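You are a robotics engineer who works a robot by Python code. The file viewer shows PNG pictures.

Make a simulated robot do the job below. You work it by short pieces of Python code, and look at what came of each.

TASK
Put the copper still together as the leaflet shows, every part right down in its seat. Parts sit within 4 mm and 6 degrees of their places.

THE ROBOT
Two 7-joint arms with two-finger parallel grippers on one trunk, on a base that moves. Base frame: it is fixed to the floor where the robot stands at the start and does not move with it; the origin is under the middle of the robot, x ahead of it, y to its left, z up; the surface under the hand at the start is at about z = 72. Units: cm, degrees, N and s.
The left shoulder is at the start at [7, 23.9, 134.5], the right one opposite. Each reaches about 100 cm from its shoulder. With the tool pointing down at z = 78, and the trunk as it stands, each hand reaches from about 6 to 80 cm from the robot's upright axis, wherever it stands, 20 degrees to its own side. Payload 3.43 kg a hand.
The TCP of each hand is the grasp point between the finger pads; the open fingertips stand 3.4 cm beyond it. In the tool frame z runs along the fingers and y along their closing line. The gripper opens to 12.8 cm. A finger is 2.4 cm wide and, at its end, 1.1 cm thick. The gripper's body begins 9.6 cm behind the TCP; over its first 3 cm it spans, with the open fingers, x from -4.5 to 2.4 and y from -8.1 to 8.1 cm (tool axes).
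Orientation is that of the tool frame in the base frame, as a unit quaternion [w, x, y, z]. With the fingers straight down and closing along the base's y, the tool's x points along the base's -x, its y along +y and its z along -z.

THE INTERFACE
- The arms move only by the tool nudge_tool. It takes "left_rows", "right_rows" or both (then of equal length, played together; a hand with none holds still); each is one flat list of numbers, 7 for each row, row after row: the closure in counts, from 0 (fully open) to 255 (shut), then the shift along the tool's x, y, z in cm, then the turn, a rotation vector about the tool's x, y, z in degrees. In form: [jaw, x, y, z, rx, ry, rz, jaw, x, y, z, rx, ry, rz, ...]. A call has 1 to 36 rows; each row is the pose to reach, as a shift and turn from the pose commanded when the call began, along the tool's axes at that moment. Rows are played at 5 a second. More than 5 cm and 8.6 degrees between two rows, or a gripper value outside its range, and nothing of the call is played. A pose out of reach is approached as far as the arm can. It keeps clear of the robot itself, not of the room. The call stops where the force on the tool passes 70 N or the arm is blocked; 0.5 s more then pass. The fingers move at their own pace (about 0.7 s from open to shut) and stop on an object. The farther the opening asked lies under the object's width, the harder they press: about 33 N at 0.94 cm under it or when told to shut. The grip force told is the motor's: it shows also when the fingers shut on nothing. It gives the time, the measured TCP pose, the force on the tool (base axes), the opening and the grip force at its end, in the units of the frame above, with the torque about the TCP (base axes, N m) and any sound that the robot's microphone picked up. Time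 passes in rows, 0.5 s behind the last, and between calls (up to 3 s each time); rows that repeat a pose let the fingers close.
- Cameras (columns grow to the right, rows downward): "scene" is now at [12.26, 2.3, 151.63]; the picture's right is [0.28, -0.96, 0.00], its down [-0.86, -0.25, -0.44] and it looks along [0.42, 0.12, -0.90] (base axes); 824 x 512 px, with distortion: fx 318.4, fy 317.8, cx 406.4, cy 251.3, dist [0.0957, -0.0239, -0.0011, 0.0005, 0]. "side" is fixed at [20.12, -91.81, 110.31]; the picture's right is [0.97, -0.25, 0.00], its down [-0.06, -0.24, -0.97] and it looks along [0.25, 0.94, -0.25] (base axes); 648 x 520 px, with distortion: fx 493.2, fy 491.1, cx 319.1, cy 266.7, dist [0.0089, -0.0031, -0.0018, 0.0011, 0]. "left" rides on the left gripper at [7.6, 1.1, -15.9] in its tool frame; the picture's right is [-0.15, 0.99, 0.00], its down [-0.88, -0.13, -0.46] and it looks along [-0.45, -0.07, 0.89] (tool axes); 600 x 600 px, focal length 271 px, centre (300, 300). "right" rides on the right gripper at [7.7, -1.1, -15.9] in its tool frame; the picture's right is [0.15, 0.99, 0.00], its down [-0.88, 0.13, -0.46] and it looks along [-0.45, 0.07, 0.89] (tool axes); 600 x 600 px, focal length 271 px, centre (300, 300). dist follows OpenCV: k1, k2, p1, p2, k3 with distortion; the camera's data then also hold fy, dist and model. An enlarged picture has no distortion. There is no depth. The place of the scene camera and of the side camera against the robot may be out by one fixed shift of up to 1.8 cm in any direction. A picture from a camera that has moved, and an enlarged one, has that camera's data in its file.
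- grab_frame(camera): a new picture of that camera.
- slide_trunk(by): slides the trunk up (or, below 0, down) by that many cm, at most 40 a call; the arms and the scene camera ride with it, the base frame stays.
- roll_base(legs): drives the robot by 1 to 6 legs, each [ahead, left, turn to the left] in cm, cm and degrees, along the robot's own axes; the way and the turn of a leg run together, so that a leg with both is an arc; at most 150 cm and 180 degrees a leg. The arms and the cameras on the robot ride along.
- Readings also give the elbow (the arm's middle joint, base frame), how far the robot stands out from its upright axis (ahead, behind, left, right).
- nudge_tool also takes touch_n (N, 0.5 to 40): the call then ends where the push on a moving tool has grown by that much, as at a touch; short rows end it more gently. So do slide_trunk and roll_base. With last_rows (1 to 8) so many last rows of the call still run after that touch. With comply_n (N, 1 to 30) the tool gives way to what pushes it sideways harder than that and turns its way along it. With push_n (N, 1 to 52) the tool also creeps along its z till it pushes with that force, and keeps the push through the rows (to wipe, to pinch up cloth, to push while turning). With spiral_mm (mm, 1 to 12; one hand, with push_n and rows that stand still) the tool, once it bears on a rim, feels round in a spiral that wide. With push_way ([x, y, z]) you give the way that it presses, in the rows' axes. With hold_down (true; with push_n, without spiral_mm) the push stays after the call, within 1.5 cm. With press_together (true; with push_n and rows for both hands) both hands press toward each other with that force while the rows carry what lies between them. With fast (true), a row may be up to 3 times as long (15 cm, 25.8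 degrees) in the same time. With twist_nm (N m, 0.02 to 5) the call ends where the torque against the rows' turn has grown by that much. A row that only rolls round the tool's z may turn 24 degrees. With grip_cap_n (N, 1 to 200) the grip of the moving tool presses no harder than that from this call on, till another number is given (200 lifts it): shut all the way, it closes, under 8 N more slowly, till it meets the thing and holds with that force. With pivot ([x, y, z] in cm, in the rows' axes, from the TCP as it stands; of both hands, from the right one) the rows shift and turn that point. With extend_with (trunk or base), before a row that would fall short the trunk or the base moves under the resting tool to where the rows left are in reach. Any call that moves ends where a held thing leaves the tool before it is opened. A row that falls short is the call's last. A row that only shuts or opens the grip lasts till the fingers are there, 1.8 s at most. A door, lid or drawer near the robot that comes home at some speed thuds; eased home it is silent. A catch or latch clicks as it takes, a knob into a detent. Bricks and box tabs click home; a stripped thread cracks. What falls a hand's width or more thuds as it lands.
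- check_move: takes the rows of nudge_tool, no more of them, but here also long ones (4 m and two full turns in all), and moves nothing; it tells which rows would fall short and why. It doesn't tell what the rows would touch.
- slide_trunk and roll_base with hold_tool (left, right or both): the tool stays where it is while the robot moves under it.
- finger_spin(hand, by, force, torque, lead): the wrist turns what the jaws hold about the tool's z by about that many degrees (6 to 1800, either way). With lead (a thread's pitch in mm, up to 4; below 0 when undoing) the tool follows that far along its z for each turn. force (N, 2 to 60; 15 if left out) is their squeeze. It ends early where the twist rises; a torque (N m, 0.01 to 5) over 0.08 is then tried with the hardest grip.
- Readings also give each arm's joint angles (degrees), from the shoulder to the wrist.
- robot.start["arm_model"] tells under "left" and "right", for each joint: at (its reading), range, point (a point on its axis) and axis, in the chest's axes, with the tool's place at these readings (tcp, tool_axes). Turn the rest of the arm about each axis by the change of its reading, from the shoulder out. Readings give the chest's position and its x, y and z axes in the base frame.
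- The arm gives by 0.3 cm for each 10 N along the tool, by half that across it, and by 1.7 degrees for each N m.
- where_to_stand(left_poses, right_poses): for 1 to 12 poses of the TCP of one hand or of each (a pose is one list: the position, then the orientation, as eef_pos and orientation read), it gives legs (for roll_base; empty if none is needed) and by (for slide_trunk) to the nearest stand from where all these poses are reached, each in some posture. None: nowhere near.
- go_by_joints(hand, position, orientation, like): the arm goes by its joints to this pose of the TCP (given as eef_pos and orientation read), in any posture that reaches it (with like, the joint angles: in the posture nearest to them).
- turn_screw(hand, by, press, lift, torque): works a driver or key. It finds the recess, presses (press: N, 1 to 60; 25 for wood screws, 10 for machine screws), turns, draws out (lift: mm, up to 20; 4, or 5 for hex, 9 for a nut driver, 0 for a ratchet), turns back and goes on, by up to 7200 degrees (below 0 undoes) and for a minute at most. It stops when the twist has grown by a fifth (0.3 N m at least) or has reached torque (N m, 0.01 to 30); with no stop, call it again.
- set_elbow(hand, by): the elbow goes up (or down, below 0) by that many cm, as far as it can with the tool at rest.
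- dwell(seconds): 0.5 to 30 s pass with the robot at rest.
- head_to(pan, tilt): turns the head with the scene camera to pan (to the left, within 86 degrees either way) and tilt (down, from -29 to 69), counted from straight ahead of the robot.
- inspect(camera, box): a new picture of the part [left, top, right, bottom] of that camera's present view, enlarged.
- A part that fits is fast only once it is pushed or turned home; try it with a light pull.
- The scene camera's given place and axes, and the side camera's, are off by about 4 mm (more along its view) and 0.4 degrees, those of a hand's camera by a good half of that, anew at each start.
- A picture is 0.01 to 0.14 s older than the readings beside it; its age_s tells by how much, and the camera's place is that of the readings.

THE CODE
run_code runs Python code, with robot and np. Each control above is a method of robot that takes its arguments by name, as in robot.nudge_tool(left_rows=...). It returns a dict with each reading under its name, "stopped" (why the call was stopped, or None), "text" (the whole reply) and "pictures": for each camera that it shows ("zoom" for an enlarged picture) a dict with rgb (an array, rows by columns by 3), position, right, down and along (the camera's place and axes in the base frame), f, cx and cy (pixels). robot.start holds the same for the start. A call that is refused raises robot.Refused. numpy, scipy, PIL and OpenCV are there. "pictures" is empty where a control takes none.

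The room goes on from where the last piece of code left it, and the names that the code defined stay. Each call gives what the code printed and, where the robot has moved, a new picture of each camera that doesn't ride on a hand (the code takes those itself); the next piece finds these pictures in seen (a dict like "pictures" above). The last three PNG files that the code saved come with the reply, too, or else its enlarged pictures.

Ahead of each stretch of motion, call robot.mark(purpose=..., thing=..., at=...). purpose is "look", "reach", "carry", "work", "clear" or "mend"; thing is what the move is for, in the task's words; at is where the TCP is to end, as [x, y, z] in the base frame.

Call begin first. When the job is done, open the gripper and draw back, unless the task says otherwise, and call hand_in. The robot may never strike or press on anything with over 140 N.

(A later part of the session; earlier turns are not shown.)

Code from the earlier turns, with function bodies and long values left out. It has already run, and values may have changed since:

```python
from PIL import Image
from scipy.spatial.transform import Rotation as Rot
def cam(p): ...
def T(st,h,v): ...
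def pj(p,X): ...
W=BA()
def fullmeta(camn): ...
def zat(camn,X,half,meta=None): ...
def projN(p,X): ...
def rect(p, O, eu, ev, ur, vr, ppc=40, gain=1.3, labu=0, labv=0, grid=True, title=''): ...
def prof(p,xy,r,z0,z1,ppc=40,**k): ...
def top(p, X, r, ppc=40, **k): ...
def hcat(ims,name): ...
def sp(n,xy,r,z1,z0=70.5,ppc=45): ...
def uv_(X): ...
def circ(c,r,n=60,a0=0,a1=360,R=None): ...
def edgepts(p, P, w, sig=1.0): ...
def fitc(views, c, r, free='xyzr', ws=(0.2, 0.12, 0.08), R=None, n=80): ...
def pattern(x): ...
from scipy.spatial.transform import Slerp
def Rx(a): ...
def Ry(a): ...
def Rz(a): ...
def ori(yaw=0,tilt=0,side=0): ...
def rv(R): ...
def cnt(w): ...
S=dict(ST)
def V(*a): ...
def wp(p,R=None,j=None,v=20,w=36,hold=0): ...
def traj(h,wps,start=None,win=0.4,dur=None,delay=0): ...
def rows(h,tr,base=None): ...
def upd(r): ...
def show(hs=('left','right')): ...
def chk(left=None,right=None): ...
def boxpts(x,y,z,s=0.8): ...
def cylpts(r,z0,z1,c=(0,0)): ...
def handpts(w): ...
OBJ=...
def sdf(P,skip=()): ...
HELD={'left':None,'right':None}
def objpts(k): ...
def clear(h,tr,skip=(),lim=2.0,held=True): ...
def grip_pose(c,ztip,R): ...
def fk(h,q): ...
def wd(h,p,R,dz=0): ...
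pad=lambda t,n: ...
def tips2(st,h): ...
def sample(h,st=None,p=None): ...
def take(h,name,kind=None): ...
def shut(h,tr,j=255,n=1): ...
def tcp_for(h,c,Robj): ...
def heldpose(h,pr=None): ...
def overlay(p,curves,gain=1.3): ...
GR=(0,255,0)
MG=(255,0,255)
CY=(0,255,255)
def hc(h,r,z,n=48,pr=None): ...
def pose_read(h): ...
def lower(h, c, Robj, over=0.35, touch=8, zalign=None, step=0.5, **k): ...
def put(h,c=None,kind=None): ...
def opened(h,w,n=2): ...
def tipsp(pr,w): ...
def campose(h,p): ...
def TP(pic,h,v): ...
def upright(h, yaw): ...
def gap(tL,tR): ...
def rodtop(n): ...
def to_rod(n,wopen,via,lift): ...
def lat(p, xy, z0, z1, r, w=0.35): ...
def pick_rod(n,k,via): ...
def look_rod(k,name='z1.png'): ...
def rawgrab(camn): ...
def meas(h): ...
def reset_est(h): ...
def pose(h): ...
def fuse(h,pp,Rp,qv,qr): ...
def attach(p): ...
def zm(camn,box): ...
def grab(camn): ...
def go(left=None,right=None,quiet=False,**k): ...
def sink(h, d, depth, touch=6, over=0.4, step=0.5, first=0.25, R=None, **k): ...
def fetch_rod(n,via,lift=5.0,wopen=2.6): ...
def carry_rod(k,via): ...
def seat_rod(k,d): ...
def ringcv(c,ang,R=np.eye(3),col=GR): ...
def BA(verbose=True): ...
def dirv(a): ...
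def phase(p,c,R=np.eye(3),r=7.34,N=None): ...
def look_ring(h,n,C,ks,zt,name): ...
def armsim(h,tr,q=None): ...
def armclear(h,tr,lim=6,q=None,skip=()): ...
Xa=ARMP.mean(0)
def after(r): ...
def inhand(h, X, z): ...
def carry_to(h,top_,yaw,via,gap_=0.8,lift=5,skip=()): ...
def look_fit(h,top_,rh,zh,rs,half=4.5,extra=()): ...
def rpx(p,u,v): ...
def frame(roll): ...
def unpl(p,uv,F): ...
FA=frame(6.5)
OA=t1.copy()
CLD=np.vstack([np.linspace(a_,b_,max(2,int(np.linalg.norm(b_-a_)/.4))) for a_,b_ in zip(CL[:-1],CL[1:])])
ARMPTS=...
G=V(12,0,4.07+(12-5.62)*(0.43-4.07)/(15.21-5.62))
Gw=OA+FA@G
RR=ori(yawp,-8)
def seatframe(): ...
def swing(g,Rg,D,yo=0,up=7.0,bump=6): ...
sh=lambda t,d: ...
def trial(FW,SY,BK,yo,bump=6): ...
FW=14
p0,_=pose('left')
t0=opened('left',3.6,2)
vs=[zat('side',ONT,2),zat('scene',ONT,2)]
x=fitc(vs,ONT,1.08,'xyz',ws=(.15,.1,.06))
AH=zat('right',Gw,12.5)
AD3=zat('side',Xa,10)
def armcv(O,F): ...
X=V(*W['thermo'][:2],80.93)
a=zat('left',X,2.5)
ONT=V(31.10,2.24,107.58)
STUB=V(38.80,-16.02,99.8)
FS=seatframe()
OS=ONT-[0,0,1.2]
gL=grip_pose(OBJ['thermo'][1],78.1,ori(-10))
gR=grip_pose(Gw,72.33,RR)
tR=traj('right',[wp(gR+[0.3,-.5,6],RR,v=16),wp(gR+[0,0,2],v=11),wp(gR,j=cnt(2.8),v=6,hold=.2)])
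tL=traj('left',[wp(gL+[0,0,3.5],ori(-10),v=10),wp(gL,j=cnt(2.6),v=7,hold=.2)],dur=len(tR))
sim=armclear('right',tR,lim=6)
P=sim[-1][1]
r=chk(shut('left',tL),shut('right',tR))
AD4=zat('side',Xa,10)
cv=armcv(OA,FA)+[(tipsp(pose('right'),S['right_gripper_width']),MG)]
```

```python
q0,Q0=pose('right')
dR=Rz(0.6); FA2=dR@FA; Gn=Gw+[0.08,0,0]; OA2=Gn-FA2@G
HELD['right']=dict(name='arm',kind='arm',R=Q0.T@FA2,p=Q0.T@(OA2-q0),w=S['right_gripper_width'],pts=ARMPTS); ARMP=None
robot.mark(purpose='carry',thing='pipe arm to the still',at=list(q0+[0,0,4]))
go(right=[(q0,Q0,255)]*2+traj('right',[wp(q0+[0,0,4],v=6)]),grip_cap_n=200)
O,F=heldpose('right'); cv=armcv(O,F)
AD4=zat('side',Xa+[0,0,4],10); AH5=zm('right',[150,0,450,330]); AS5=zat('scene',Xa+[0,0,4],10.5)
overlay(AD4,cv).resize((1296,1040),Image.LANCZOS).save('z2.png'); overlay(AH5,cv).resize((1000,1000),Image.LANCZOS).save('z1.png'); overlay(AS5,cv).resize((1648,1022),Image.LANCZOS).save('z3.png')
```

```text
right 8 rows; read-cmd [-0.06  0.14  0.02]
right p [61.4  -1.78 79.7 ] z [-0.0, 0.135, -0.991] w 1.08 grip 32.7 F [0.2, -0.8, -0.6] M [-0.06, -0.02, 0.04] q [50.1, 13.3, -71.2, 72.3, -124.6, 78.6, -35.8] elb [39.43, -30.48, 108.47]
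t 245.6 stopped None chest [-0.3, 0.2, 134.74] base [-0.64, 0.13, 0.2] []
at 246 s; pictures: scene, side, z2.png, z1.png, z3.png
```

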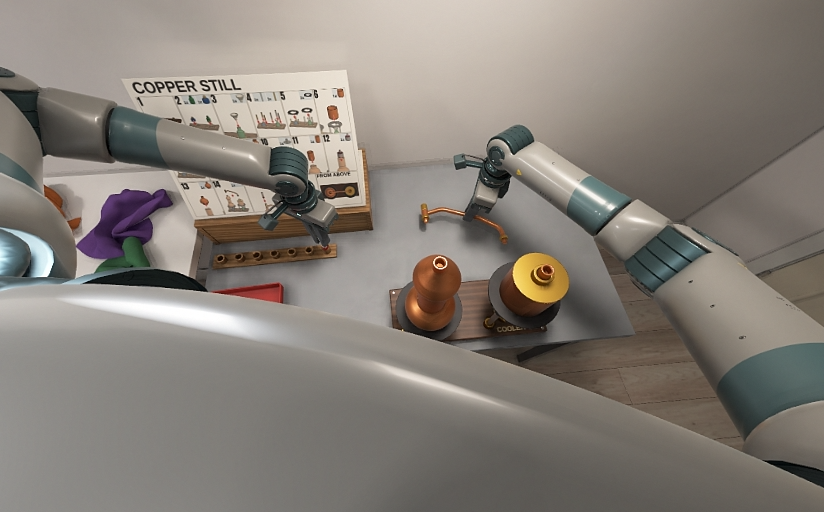

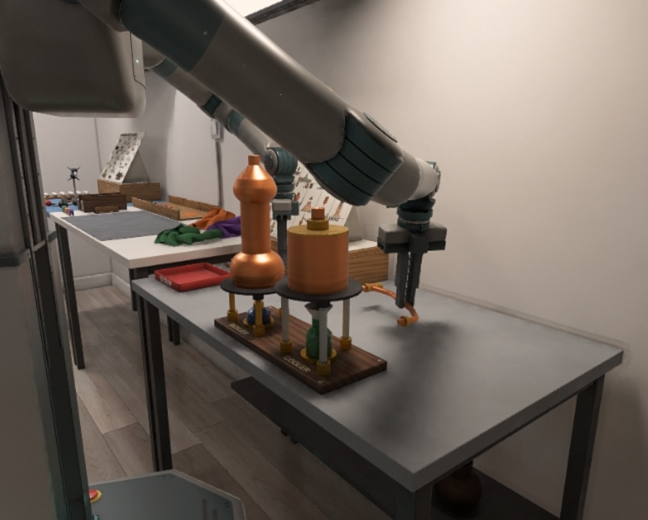

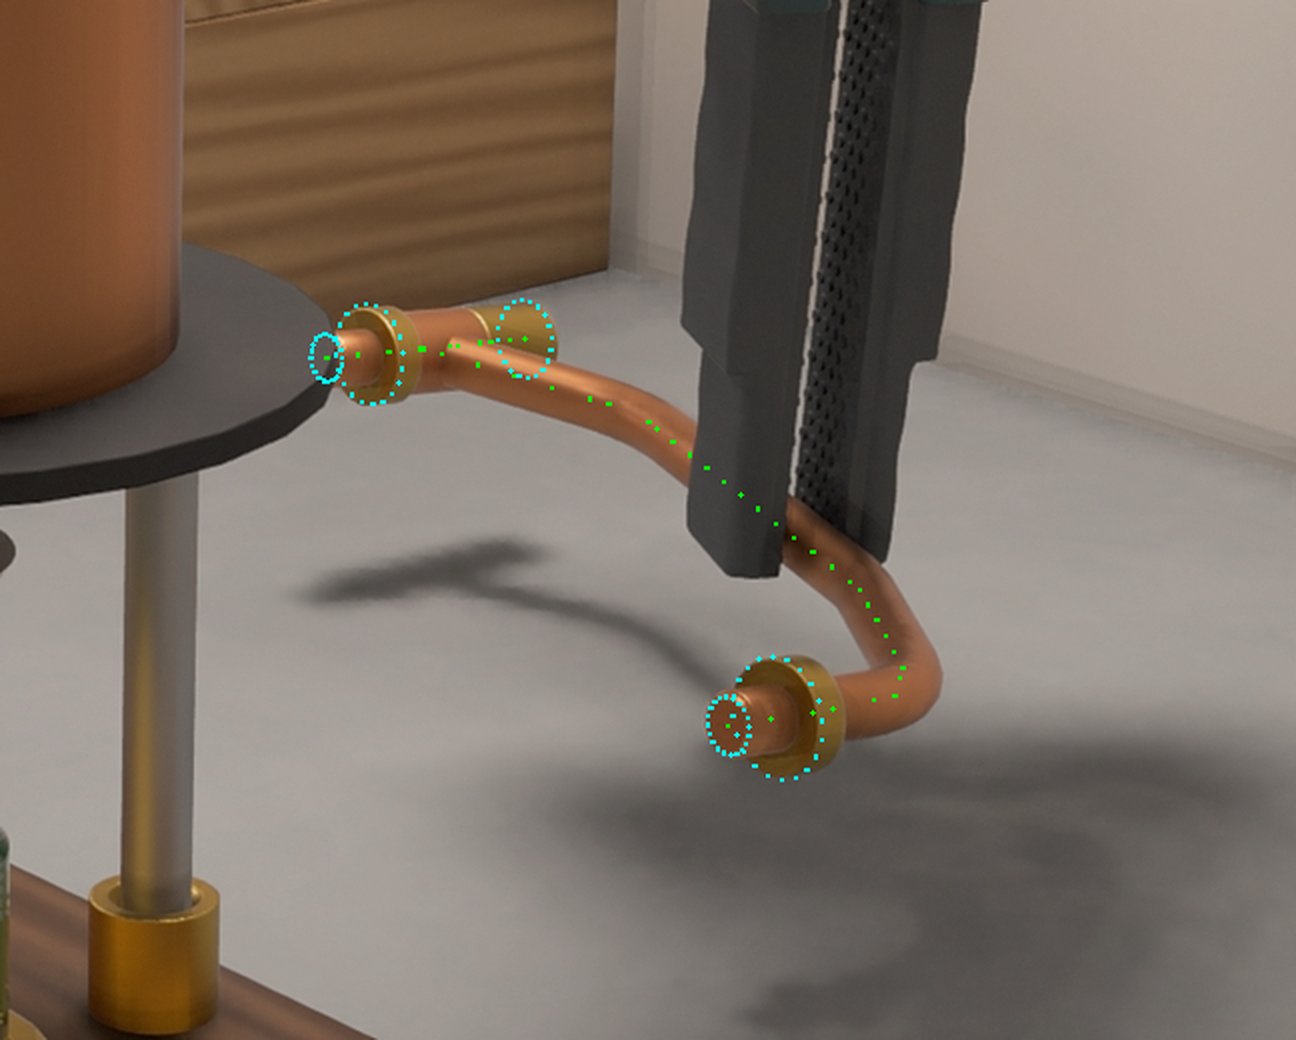

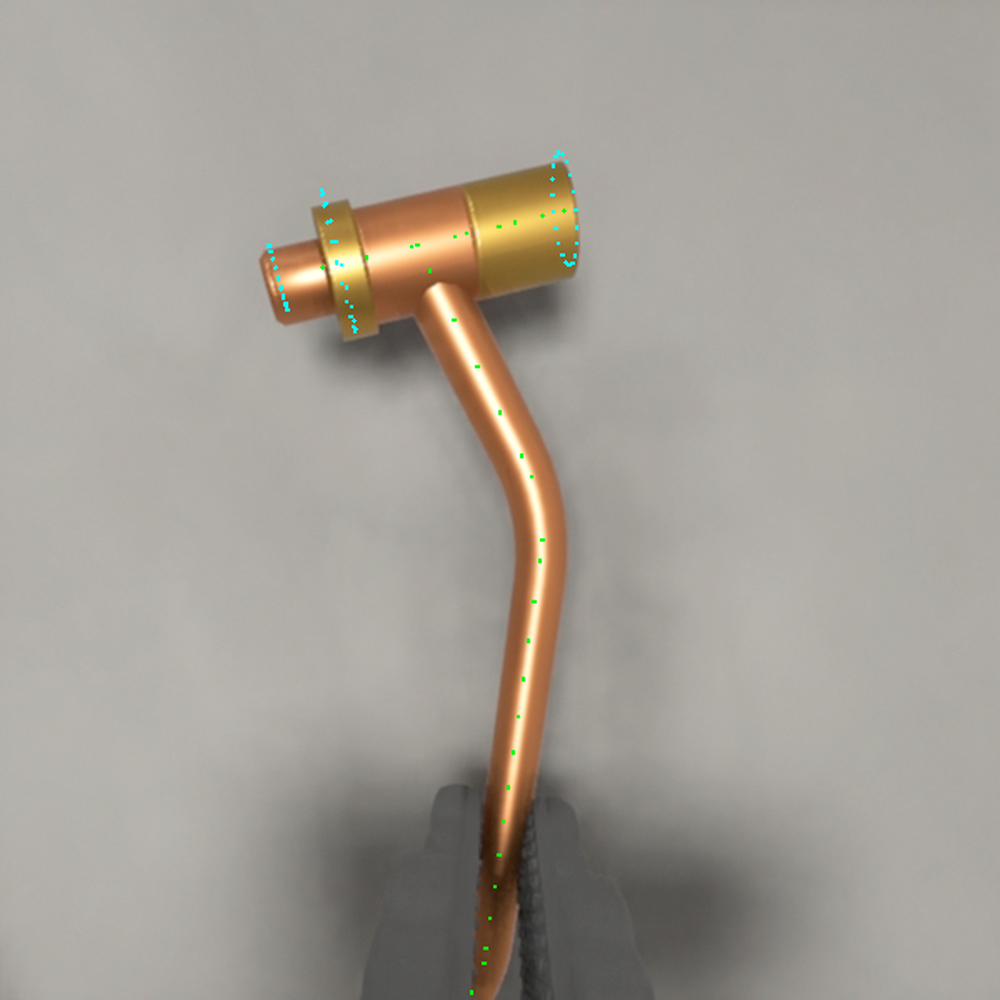

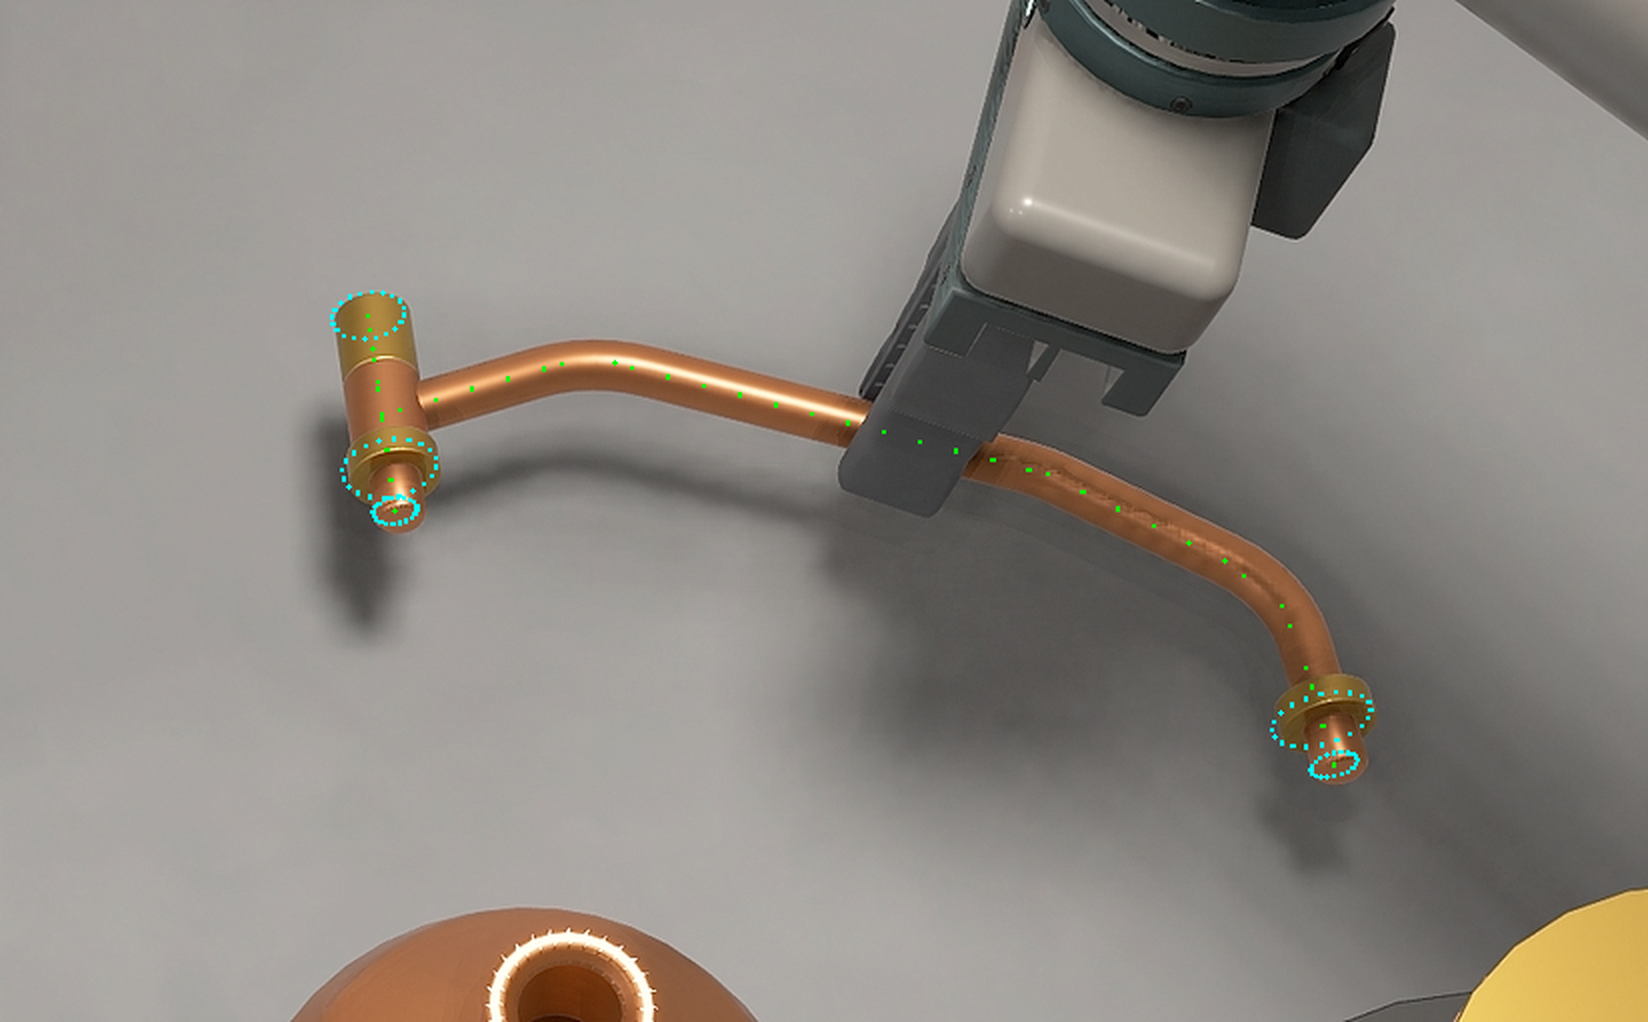

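```python
q0,Q0=pose('right'); HELD['right']['p']+=Q0.T@V(0,-0.12,0); BK=24
pS,RS=tcp_for('right',OS,FS); print(pS,RS[:,2])
def swing2(q0,Q0,D,yo,bump,up=7.0):
    pE=pS+V(D,0,up); wE=pE-23.6*RS[:,2]; sl=Slerp([0,1],Rot.from_matrix(np.array([Q0,RS]))); w0=q0+[0,0,7]-23.6*Q0[:,2]; o=[wp(q0+[0,0,7],v=15)]
    for f in np.linspace(0,1,9)[1:]:
        R=Rz(yo*np.sin(np.pi*f**1.5))@sl(f).as_matrix(); w=w0+(wE-w0)*f+V(0,0,bump*np.sin(np.pi*f)); o.append(wp(w+23.6*R[:,2],R,w=28,v=16))
    return o
tR=traj('right',swing2(q0,Q0,BK,22,8)); p0,_=pose('left')
tL=traj('left',[wp(p0+[0,0,5],v=8),wp(V(41,33,101),v=12)])
clear('left',tL); clear('right',tR,lim=7); sim=armclear('right',tR,lim=8); print(min(gap(tL,tR)),[round(wd('right',p,R)) for p,R,j in tR]); r=chk(tL,tR)
print(np.array([np.r_[q,P[3],t[0]] for (q,P),t in list(zip(sim,tR))[::3]]).round(0))
```

```text
[ 33.13 -10.13 107.59] [0.88 0.45 0.15]
left clear: [((-1.26, 0), ('held', 'rack')), ((1.05, 0), ('held', 'table'))]
right clear: [((4.45, 0), ('held', 'table')), ((4.57, 0), ('hand', 'table'))]
right arm: [((6.5, 0), ('fore', 'lid')), ((6.5, 23), ('fore', 'coil')), ((6.8, 0), ('fore', 'can'))] end q [   1.   13.  -16.  131. -164.   29.  -69.] elbow [ 10.5 -32.9  92.9]
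24.7 [66, 65, 64, 62, 60, 58, 56, 54, 53, 51, 50, 48, 47, 45, 44, 43, 41, 41, 40, 39, 39, 38, 38, 38]
24 rows: every row is in reach
[[  51.   13.  -71.   72. -124.   79.  -36.   40.  -31.  109.   61.   -2.   81.]
 [  54.   16.  -69.   83. -123.   84.  -32.   41.  -33.  111.   62.   -2.   88.]
 [  54.   22.  -68.   97. -130.   77.  -31.   40.  -37.  111.   63.   -1.   93.]
 [  52.   27.  -66.  107. -136.   69.  -34.   38.  -41.  112.   62.   -0.   99.]
 [  49.   31.  -64.  116. -142.   59.  -36.   36.  -44.  111.   61.    1.  104.]
 [  41.   34.  -59.  124. -154.   47.  -34.   32.  -46.  108.   59.    1.  109.]
 [  19.   26.  -36.  129. -160.   43.  -51.   22.  -41.   99.   58.   -3.  112.]
 [   5.   16.  -20.  131. -163.   34.  -66.   13.  -35.   94.   57.   -8.  114.]]
at 246 s; pictures: scene, side
```

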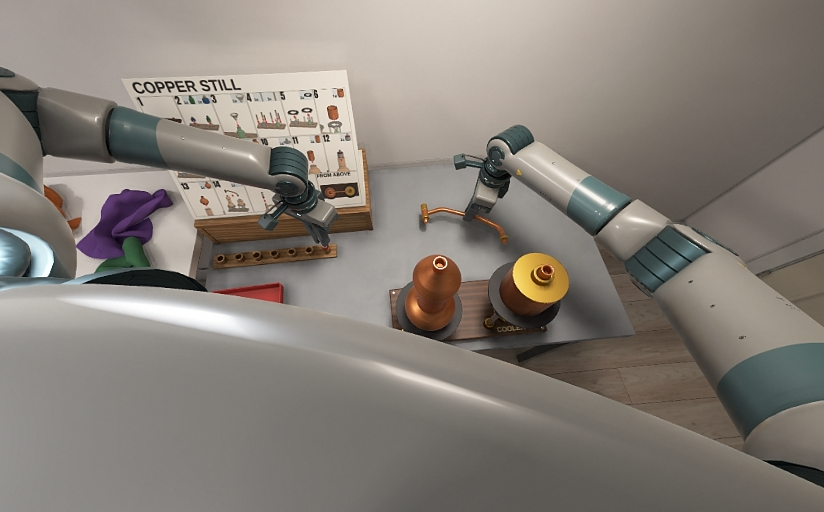

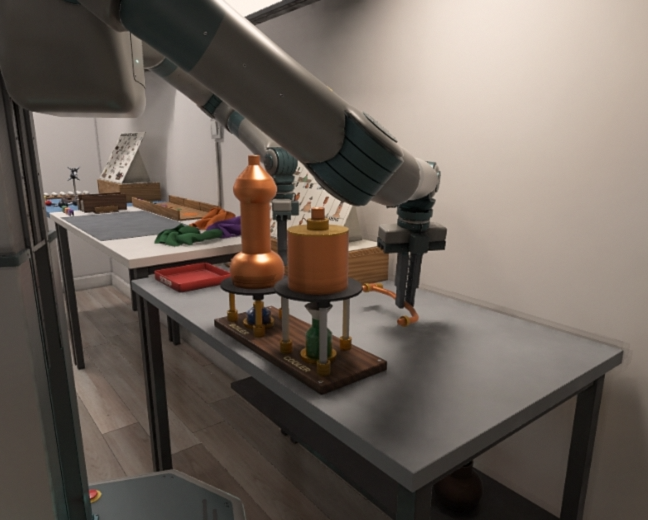

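```python
tR=traj('right',swing2(q0,Q0,BK,22,8,up=7.5)); r=chk(tL,tR); assert 'short' not in r['text']
robot.mark(purpose='carry',thing='pipe arm, turned upright',at=list(tR[-1][0])); go(tL,tR)
q1,Q1=pose('right'); p1,P1_=pose('left')
clear('right',[(q1-[d,0,0],Q1,255) for d in np.arange(0,BK+1,2)],lim=8); clear('left',[(p1-[d,0,0],P1_,255) for d in np.arange(0,BK+1,2)],lim=8)
O,F=heldpose('right'); print(O,F.round(3)); cv=armcv(O,F)
mid=O+F@V(10,0,-1); AD4=zat('side',mid,10); AH5=zm('right',[150,0,450,330]); AS5=zat('scene',mid,11)
overlay(AD4,cv).resize((1296,1040),Image.LANCZOS).save('z2.png'); overlay(AH5,cv).resize((1000,1000),Image.LANCZOS).save('z1.png'); overlay(AS5,cv).resize((1648,1022),Image.LANCZOS).save('z3.png')
```

```text
24 rows: every row is in reach
left 24 rows; read-cmd [-0.05 -0.24 -0.  ]
right 24 rows; read-cmd [-0.04 -0.14 -0.05]
left p [ 40.96  32.84 101.  ] z [-0.003, -0.003, -1.0] w 1.05 grip 20.5 F [0.4, -0.9, 0.2] M [-0.01, 0.01, 0.04] q [80.4, 67.3, -97.5, 134.0, 75.8, -80.8, 58.0] elb [25.54, 62.27, 130.86]
right p [ 57.09 -10.26 115.04] z [0.882, 0.446, 0.15] w 1.08 grip 33.0 F [0.3, 0.9, -1.0] M [-0.05, 0.01, 0.01] q [1.4, 12.7, -15.6, 132.6, -162.7, 30.5, -69.8] elb [10.31, -32.39, 92.7]
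t 251.1 stopped None chest [-0.48, 0.23, 134.56] base [-0.64, 0.13, 0.2] []
right clear: [((5.7, 5), ('hand', 'coil')), ((6.23, 12), ('held', 'coil')), ((6.33, 12), ('held', 'onion')), ((7.39, 4), ('hand', 'lid')), ((7.92, 12), ('held', 'lid'))]
left clear: []
[ 55.09   2.12 113.91] [[ 0.39  0.92  0.  ]
 [-0.92  0.39 -0.01]
 [-0.01  0.    1.  ]]
at 251 s; pictures: scene, side, z2.png, z1.png, z3.png
```

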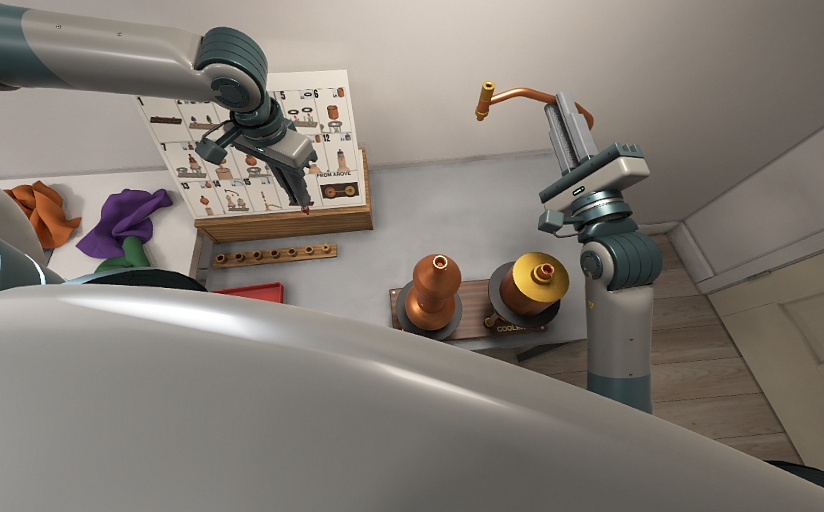

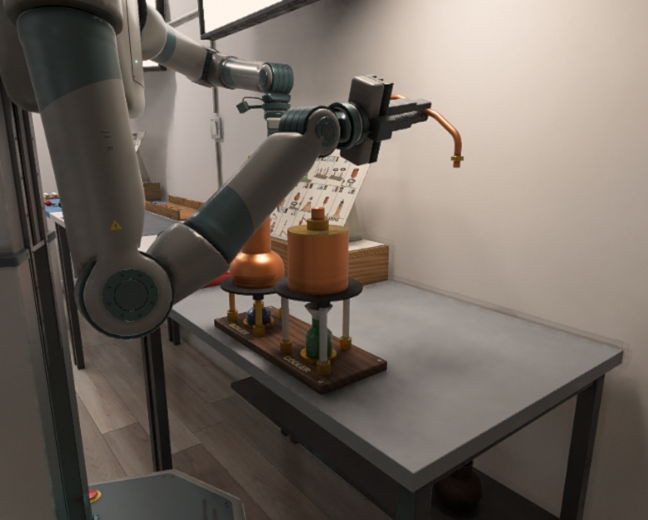

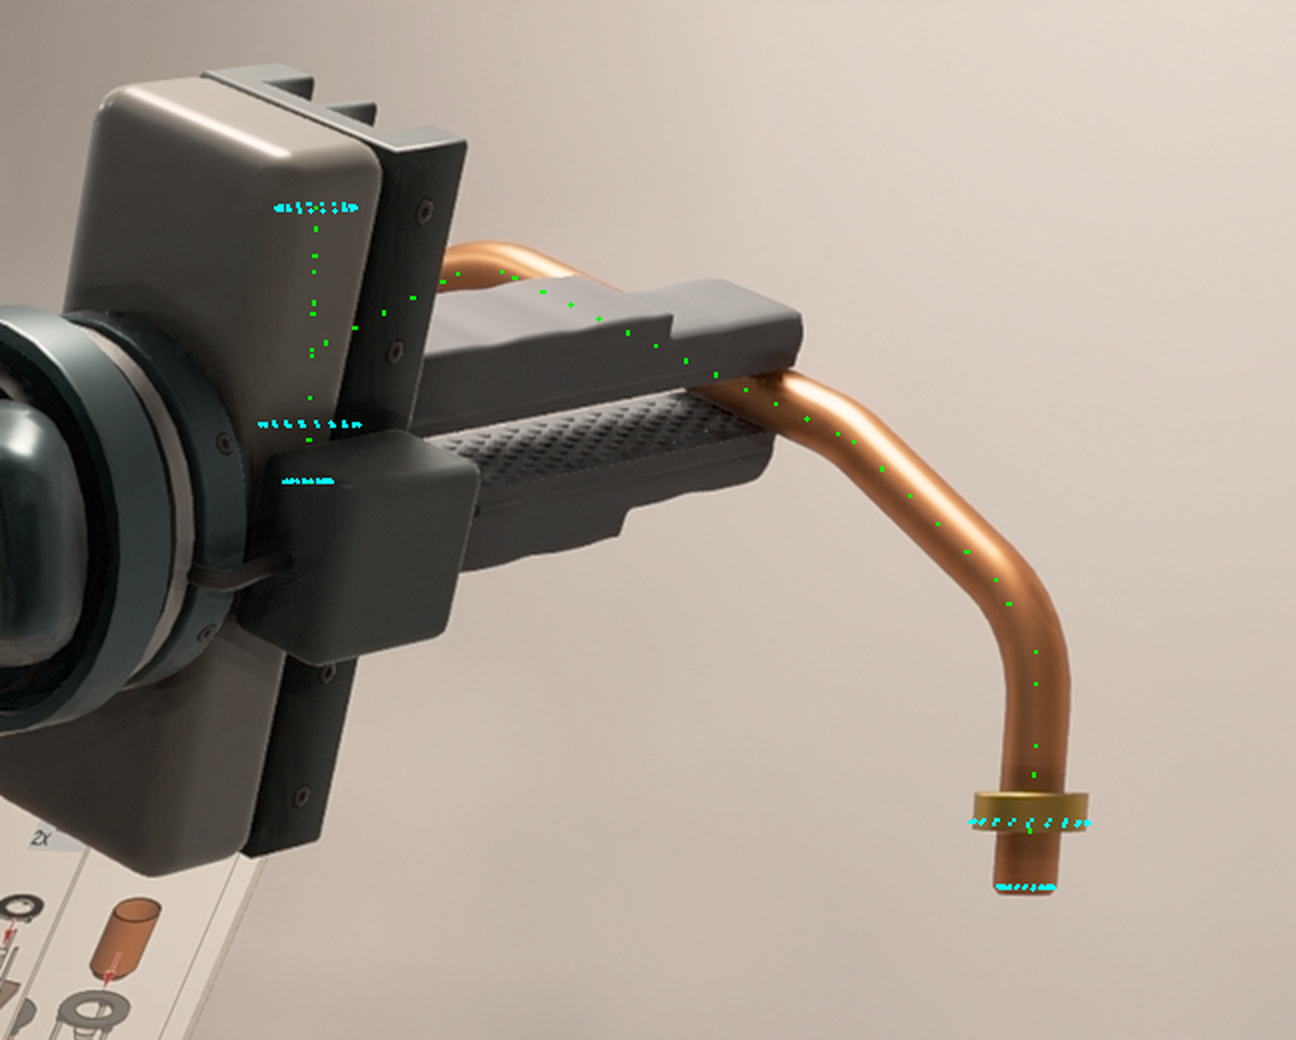

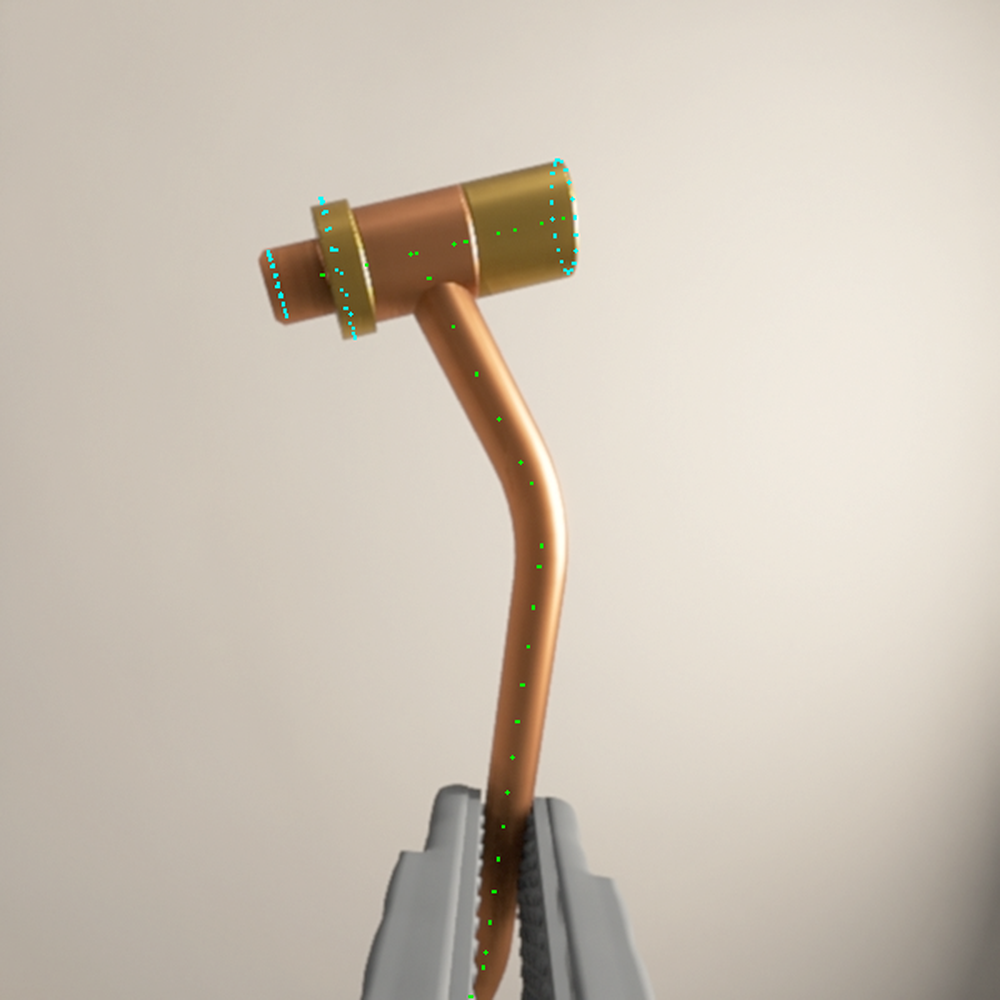

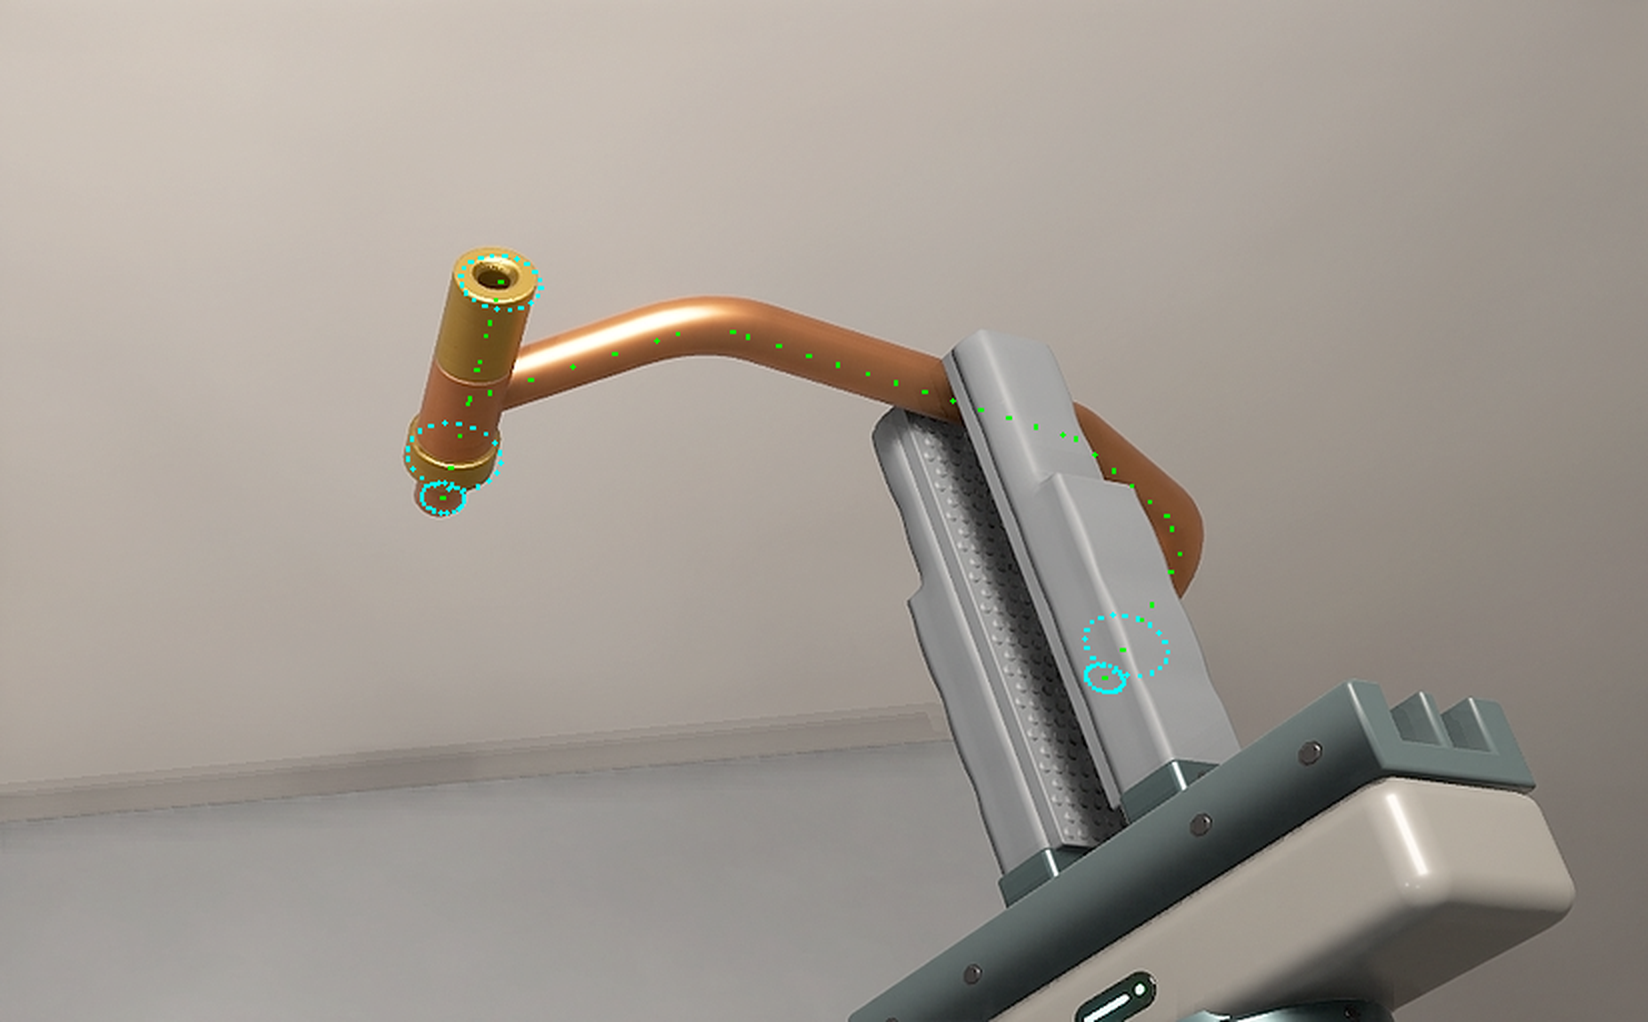

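```python
print(HELD)
print(OS,FS,ONT,STUB)
print(pose('right'),pose('left'))
```

```text
{'left': {'name': 'thermo', 'kind': 'thermo', 'R': array([[-0.98,  0.17,  0.  ],
       [ 0.17,  0.98, -0.  ],
       [-0.  , -0.  , -1.  ]]), 'p': array([0.07, 0.  , 8.64]), 'w': 1.05}, 'right': {'name': 'arm', 'kind': 'arm', 'R': array([[-0.93, -0.12,  0.35],
       [ 0.36, -0.11,  0.93],
       [-0.07,  0.99,  0.15]]), 'p': array([10.56, -5.85,  3.59]), 'w': 1.13, 'pts': array([[ 0.62,  0.  ,  0.  ],
       [ 0.62,  0.  ,  0.44],
       [ 0.62,  0.  ,  0.88],
       ...,
       [-0.6 , -0.6 ,  5.7 ],
       [-0.  , -0.85,  5.7 ],
       [ 0.6 , -0.6 ,  5.7 ]], shape=(546, 3))}}
[ 31.1    2.24 106.38] [[ 0.39  0.92  0.  ]
 [-0.92  0.39  0.  ]
 [ 0.   -0.    1.  ]] [ 31.1    2.24 107.58] [ 38.8  -16.02  99.8 ]
(array([ 57.09, -10.26, 115.04]), array([[-0.47,  0.04,  0.88],
       [ 0.81, -0.38,  0.45],
       [ 0.35,  0.92,  0.15]])) (array([ 40.96,  32.84, 101.  ]), array([[-0.99,  0.17, -0.  ],
       [ 0.17,  0.99, -0.  ],
       [ 0.  , -0.  , -1.  ]]))
at 251 s; pictures: none, as the robot has not moved
```

```python
pS,RS=tcp_for('right',OS,FS)
p,R=pose('right')
robot.mark(purpose='carry',thing='pipe arm',at=[float(x) for x in pS])
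after(robot.roll_base(legs=[[-24,0,0]]))
print(S['text'])
print(heldpose('right'),pS,rv(RS@pose('right')[1].T))
```

```text
left p [ 17.34  32.8  100.98] z [0.001, -0.002, -1.0] w 1.05 grip 20.4 F [0.0, 1.1, -0.2] M [0.02, 0.02, 0.0] q [80.3, 67.3, -97.6, 134.3, 75.4, -80.8, 58.2] elb [1.29, 62.1, 130.87]
right p [ 33.64 -10.25 114.92] z [0.881, 0.449, 0.149] w 1.08 grip 33.3 F [-0.1, 0.4, -1.2] M [-0.05, 0.01, -0.01] q [1.4, 12.7, -15.7, 132.4, -162.7, 30.3, -69.8] elb [-13.08, -32.52, 92.66]
t 253.6 stopped None chest [-23.97, 0.04, 134.59] base [-24.31, -0.25, 0.3] []
time: 253.6
left_eef_pos: [17.39, 32.92, 101.02]
left_orientation: [0.0, 0.087, 0.996, -0.001]
left_contact_force: [0.0, 1.1, -0.2]
left_moment: [0.02, 0.02, 0.0]
left_gripper_width: 1.05
left_finger_force: 20.4
left_joint angles: [80.3, 67.3, -97.6, 134.3, 75.4, -80.8, 58.2]
left_elbow: [1.29, 62.1, 130.87]
right_eef_pos: [33.71, -10.2, 114.92]
right_orientation: [0.273, 0.436, 0.485, 0.708]
right_contact_force: [-0.1, 0.4, -1.2]
right_moment: [-0.05, 0.01, -0.01]
right_gripper_width: 1.08
right_finger_force: 33.3
right_joint angles: [1.4, 12.7, -15.7, 132.4, -162.7, 30.3, -69.8]
right_elbow: [-13.08, -32.52, 92.66]
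trunk travel left (down, up): [-82.6, 11.4]
robot x, y, heading: [-24.31, -0.25, 0.3]
stands out: [61.6, 29.9, 69.5, 39.3]
chest position: [-23.97, 0.04, 134.59]
chest axes: [[1.0, 0.0028, -0.0032], [-0.0028, 1.0, -0.0011], [0.0032, 0.0011, 1.0]]
head pan, tilt: [16.3, 63.9]
(array([ 31.6 ,   2.13, 113.76]), array([[ 0.39,  0.92,  0.  ],
       [-0.92,  0.39, -0.  ],
       [-0.  ,  0.  ,  1.  ]])) [ 33.13 -10.13 107.59] [-0.21 -0.06 -0.01]
at 254 s; pictures: scene, side
```

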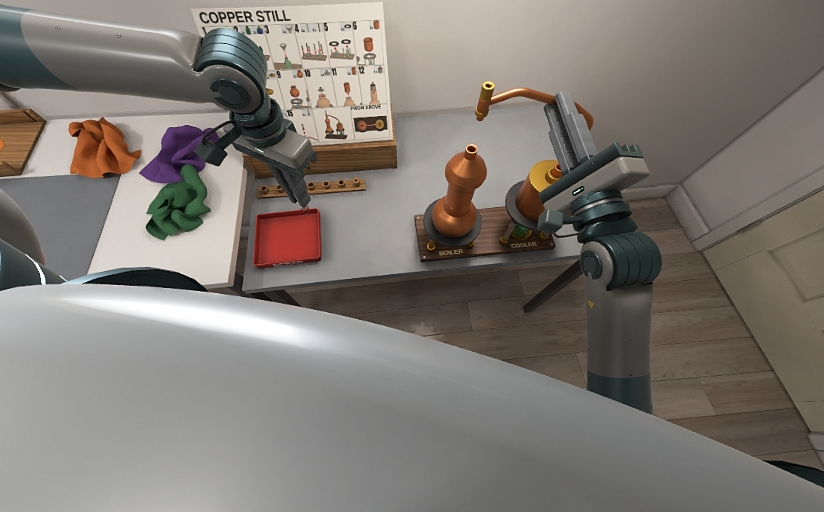

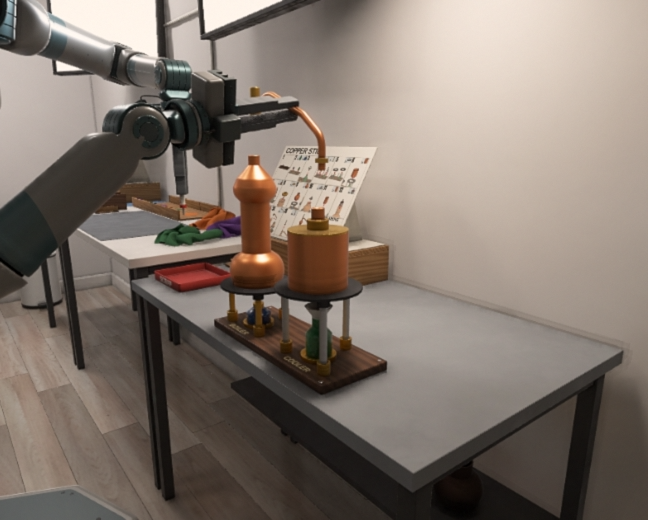

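```python
O,F=heldpose('right')
def holes(): return [(circ(ONT,.65,20),MG),(circ(ONT,1.1,24),MG),(circ(STUB,.65,20),MG),(circ(STUB,1.1,24),MG)]
pr=grab('right')
Image.fromarray(np.asarray(pr['rgb'])).save('r.png')
z1=zat('scene',(O+ONT)/2+[0,0,2],8); z2=zat('side',STUB+[0,0,4],7)
z3=zat('right',(O+ONT)/2,7); z4=zat('right',STUB+[0,0,3],7)
hcat([overlay(z,armcv(O,F)+holes()) for z in (z1,z2)],'a.png')
hcat([overlay(z,armcv(O,F)+holes()) for z in (z3,z4)],'b.png')
print(cam(pr)[0])
```

```text
[ 15.88 -10.71 114.19]
at 254 s; pictures: r.png, a.png, b.png
```

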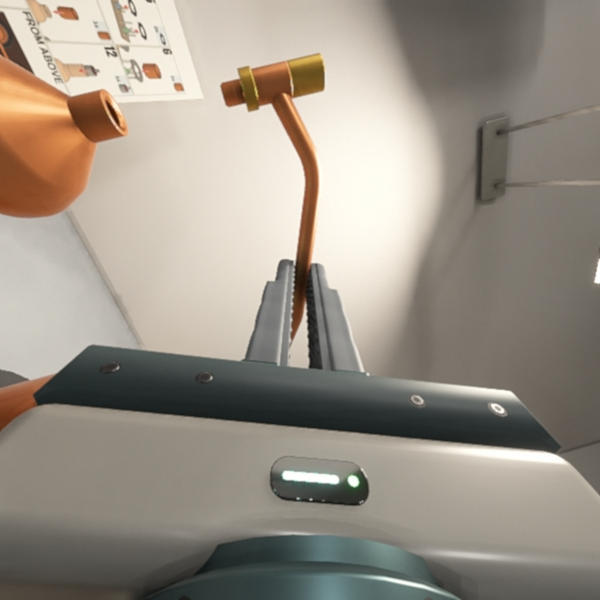

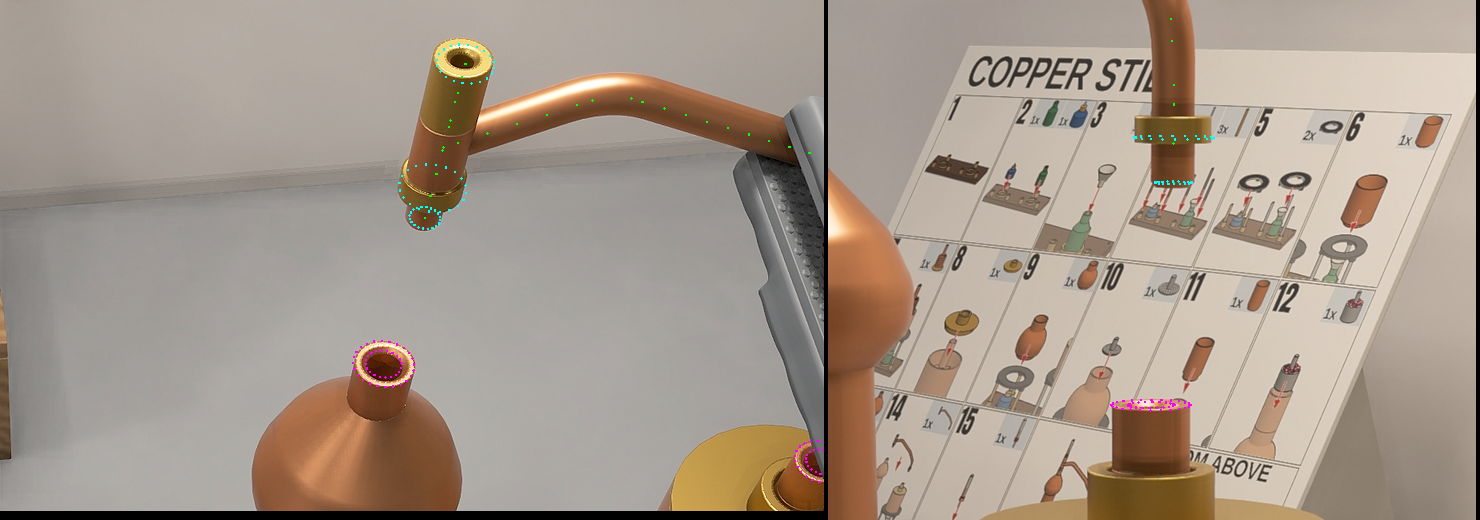

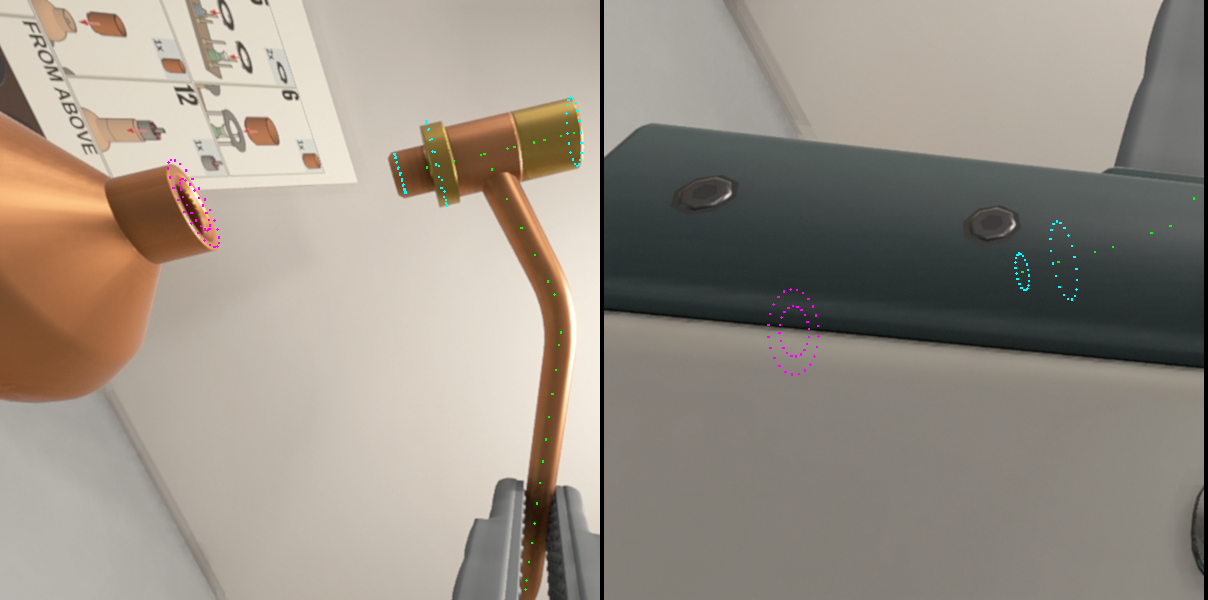

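```python
tr=traj('right',[wp(pS+[0,0,2.0],RS,v=7)])
trs=traj('right',[wp(pS,RS,v=7)])
r=chk(right=trs); clear('right',trs,lim=4); armclear('right',trs)
if 'short' not in r['text']:
    go(right=tr)
    O,F=heldpose('right'); print(O,O+F@V(20,0,-7.8),rv(F@FS.T))
    z1=zat('scene',ONT+[0,0,1],3.5); z2=zat('side',STUB+[0,0,1],3.5); z3=zat('right',ONT+[0,0,1],3); z4=zat('scene',STUB+[0,0,1],3.5)
    hcat([overlay(z,[]) for z in (z1,z4)],'a.png')
    hcat([overlay(z,[]) for z in (z2,z3)],'b.png')
```

```text
8 rows: every row is in reach
right clear: [((-0.57, 6), ('held', 'coil')), ((-0.54, 6), ('held', 'onion')), ((0.52, 7), ('held', 'lid')), ((2.45, 7), ('held', 'can'))]
right arm: [] end q [  -3.   15.  -19.  124. -163.   16.  -72.] elbow [-16.6 -34.   92.8]
right 6 rows; read-cmd [-0.13 -0.08  0.12]
right p [ 33.06 -10.17 109.66] z [0.881, 0.449, 0.149] w 1.08 grip 32.3 F [0.4, -0.3, -1.4] M [-0.08, 0.01, 0.04] q [-4.3, 9.0, -12.7, 126.8, -148.5, 22.9, -88.7] elb [-17.25, -29.78, 92.28]
t 255.3 stopped None chest [-24.0, 0.05, 134.58] base [-24.3, -0.25, 0.3] []
[ 31.03   2.2  108.48] [ 38.8  -16.21 100.64] [ 0.13 -0.01 -0.  ]
at 255 s; pictures: scene, side, a.png, b.png
```

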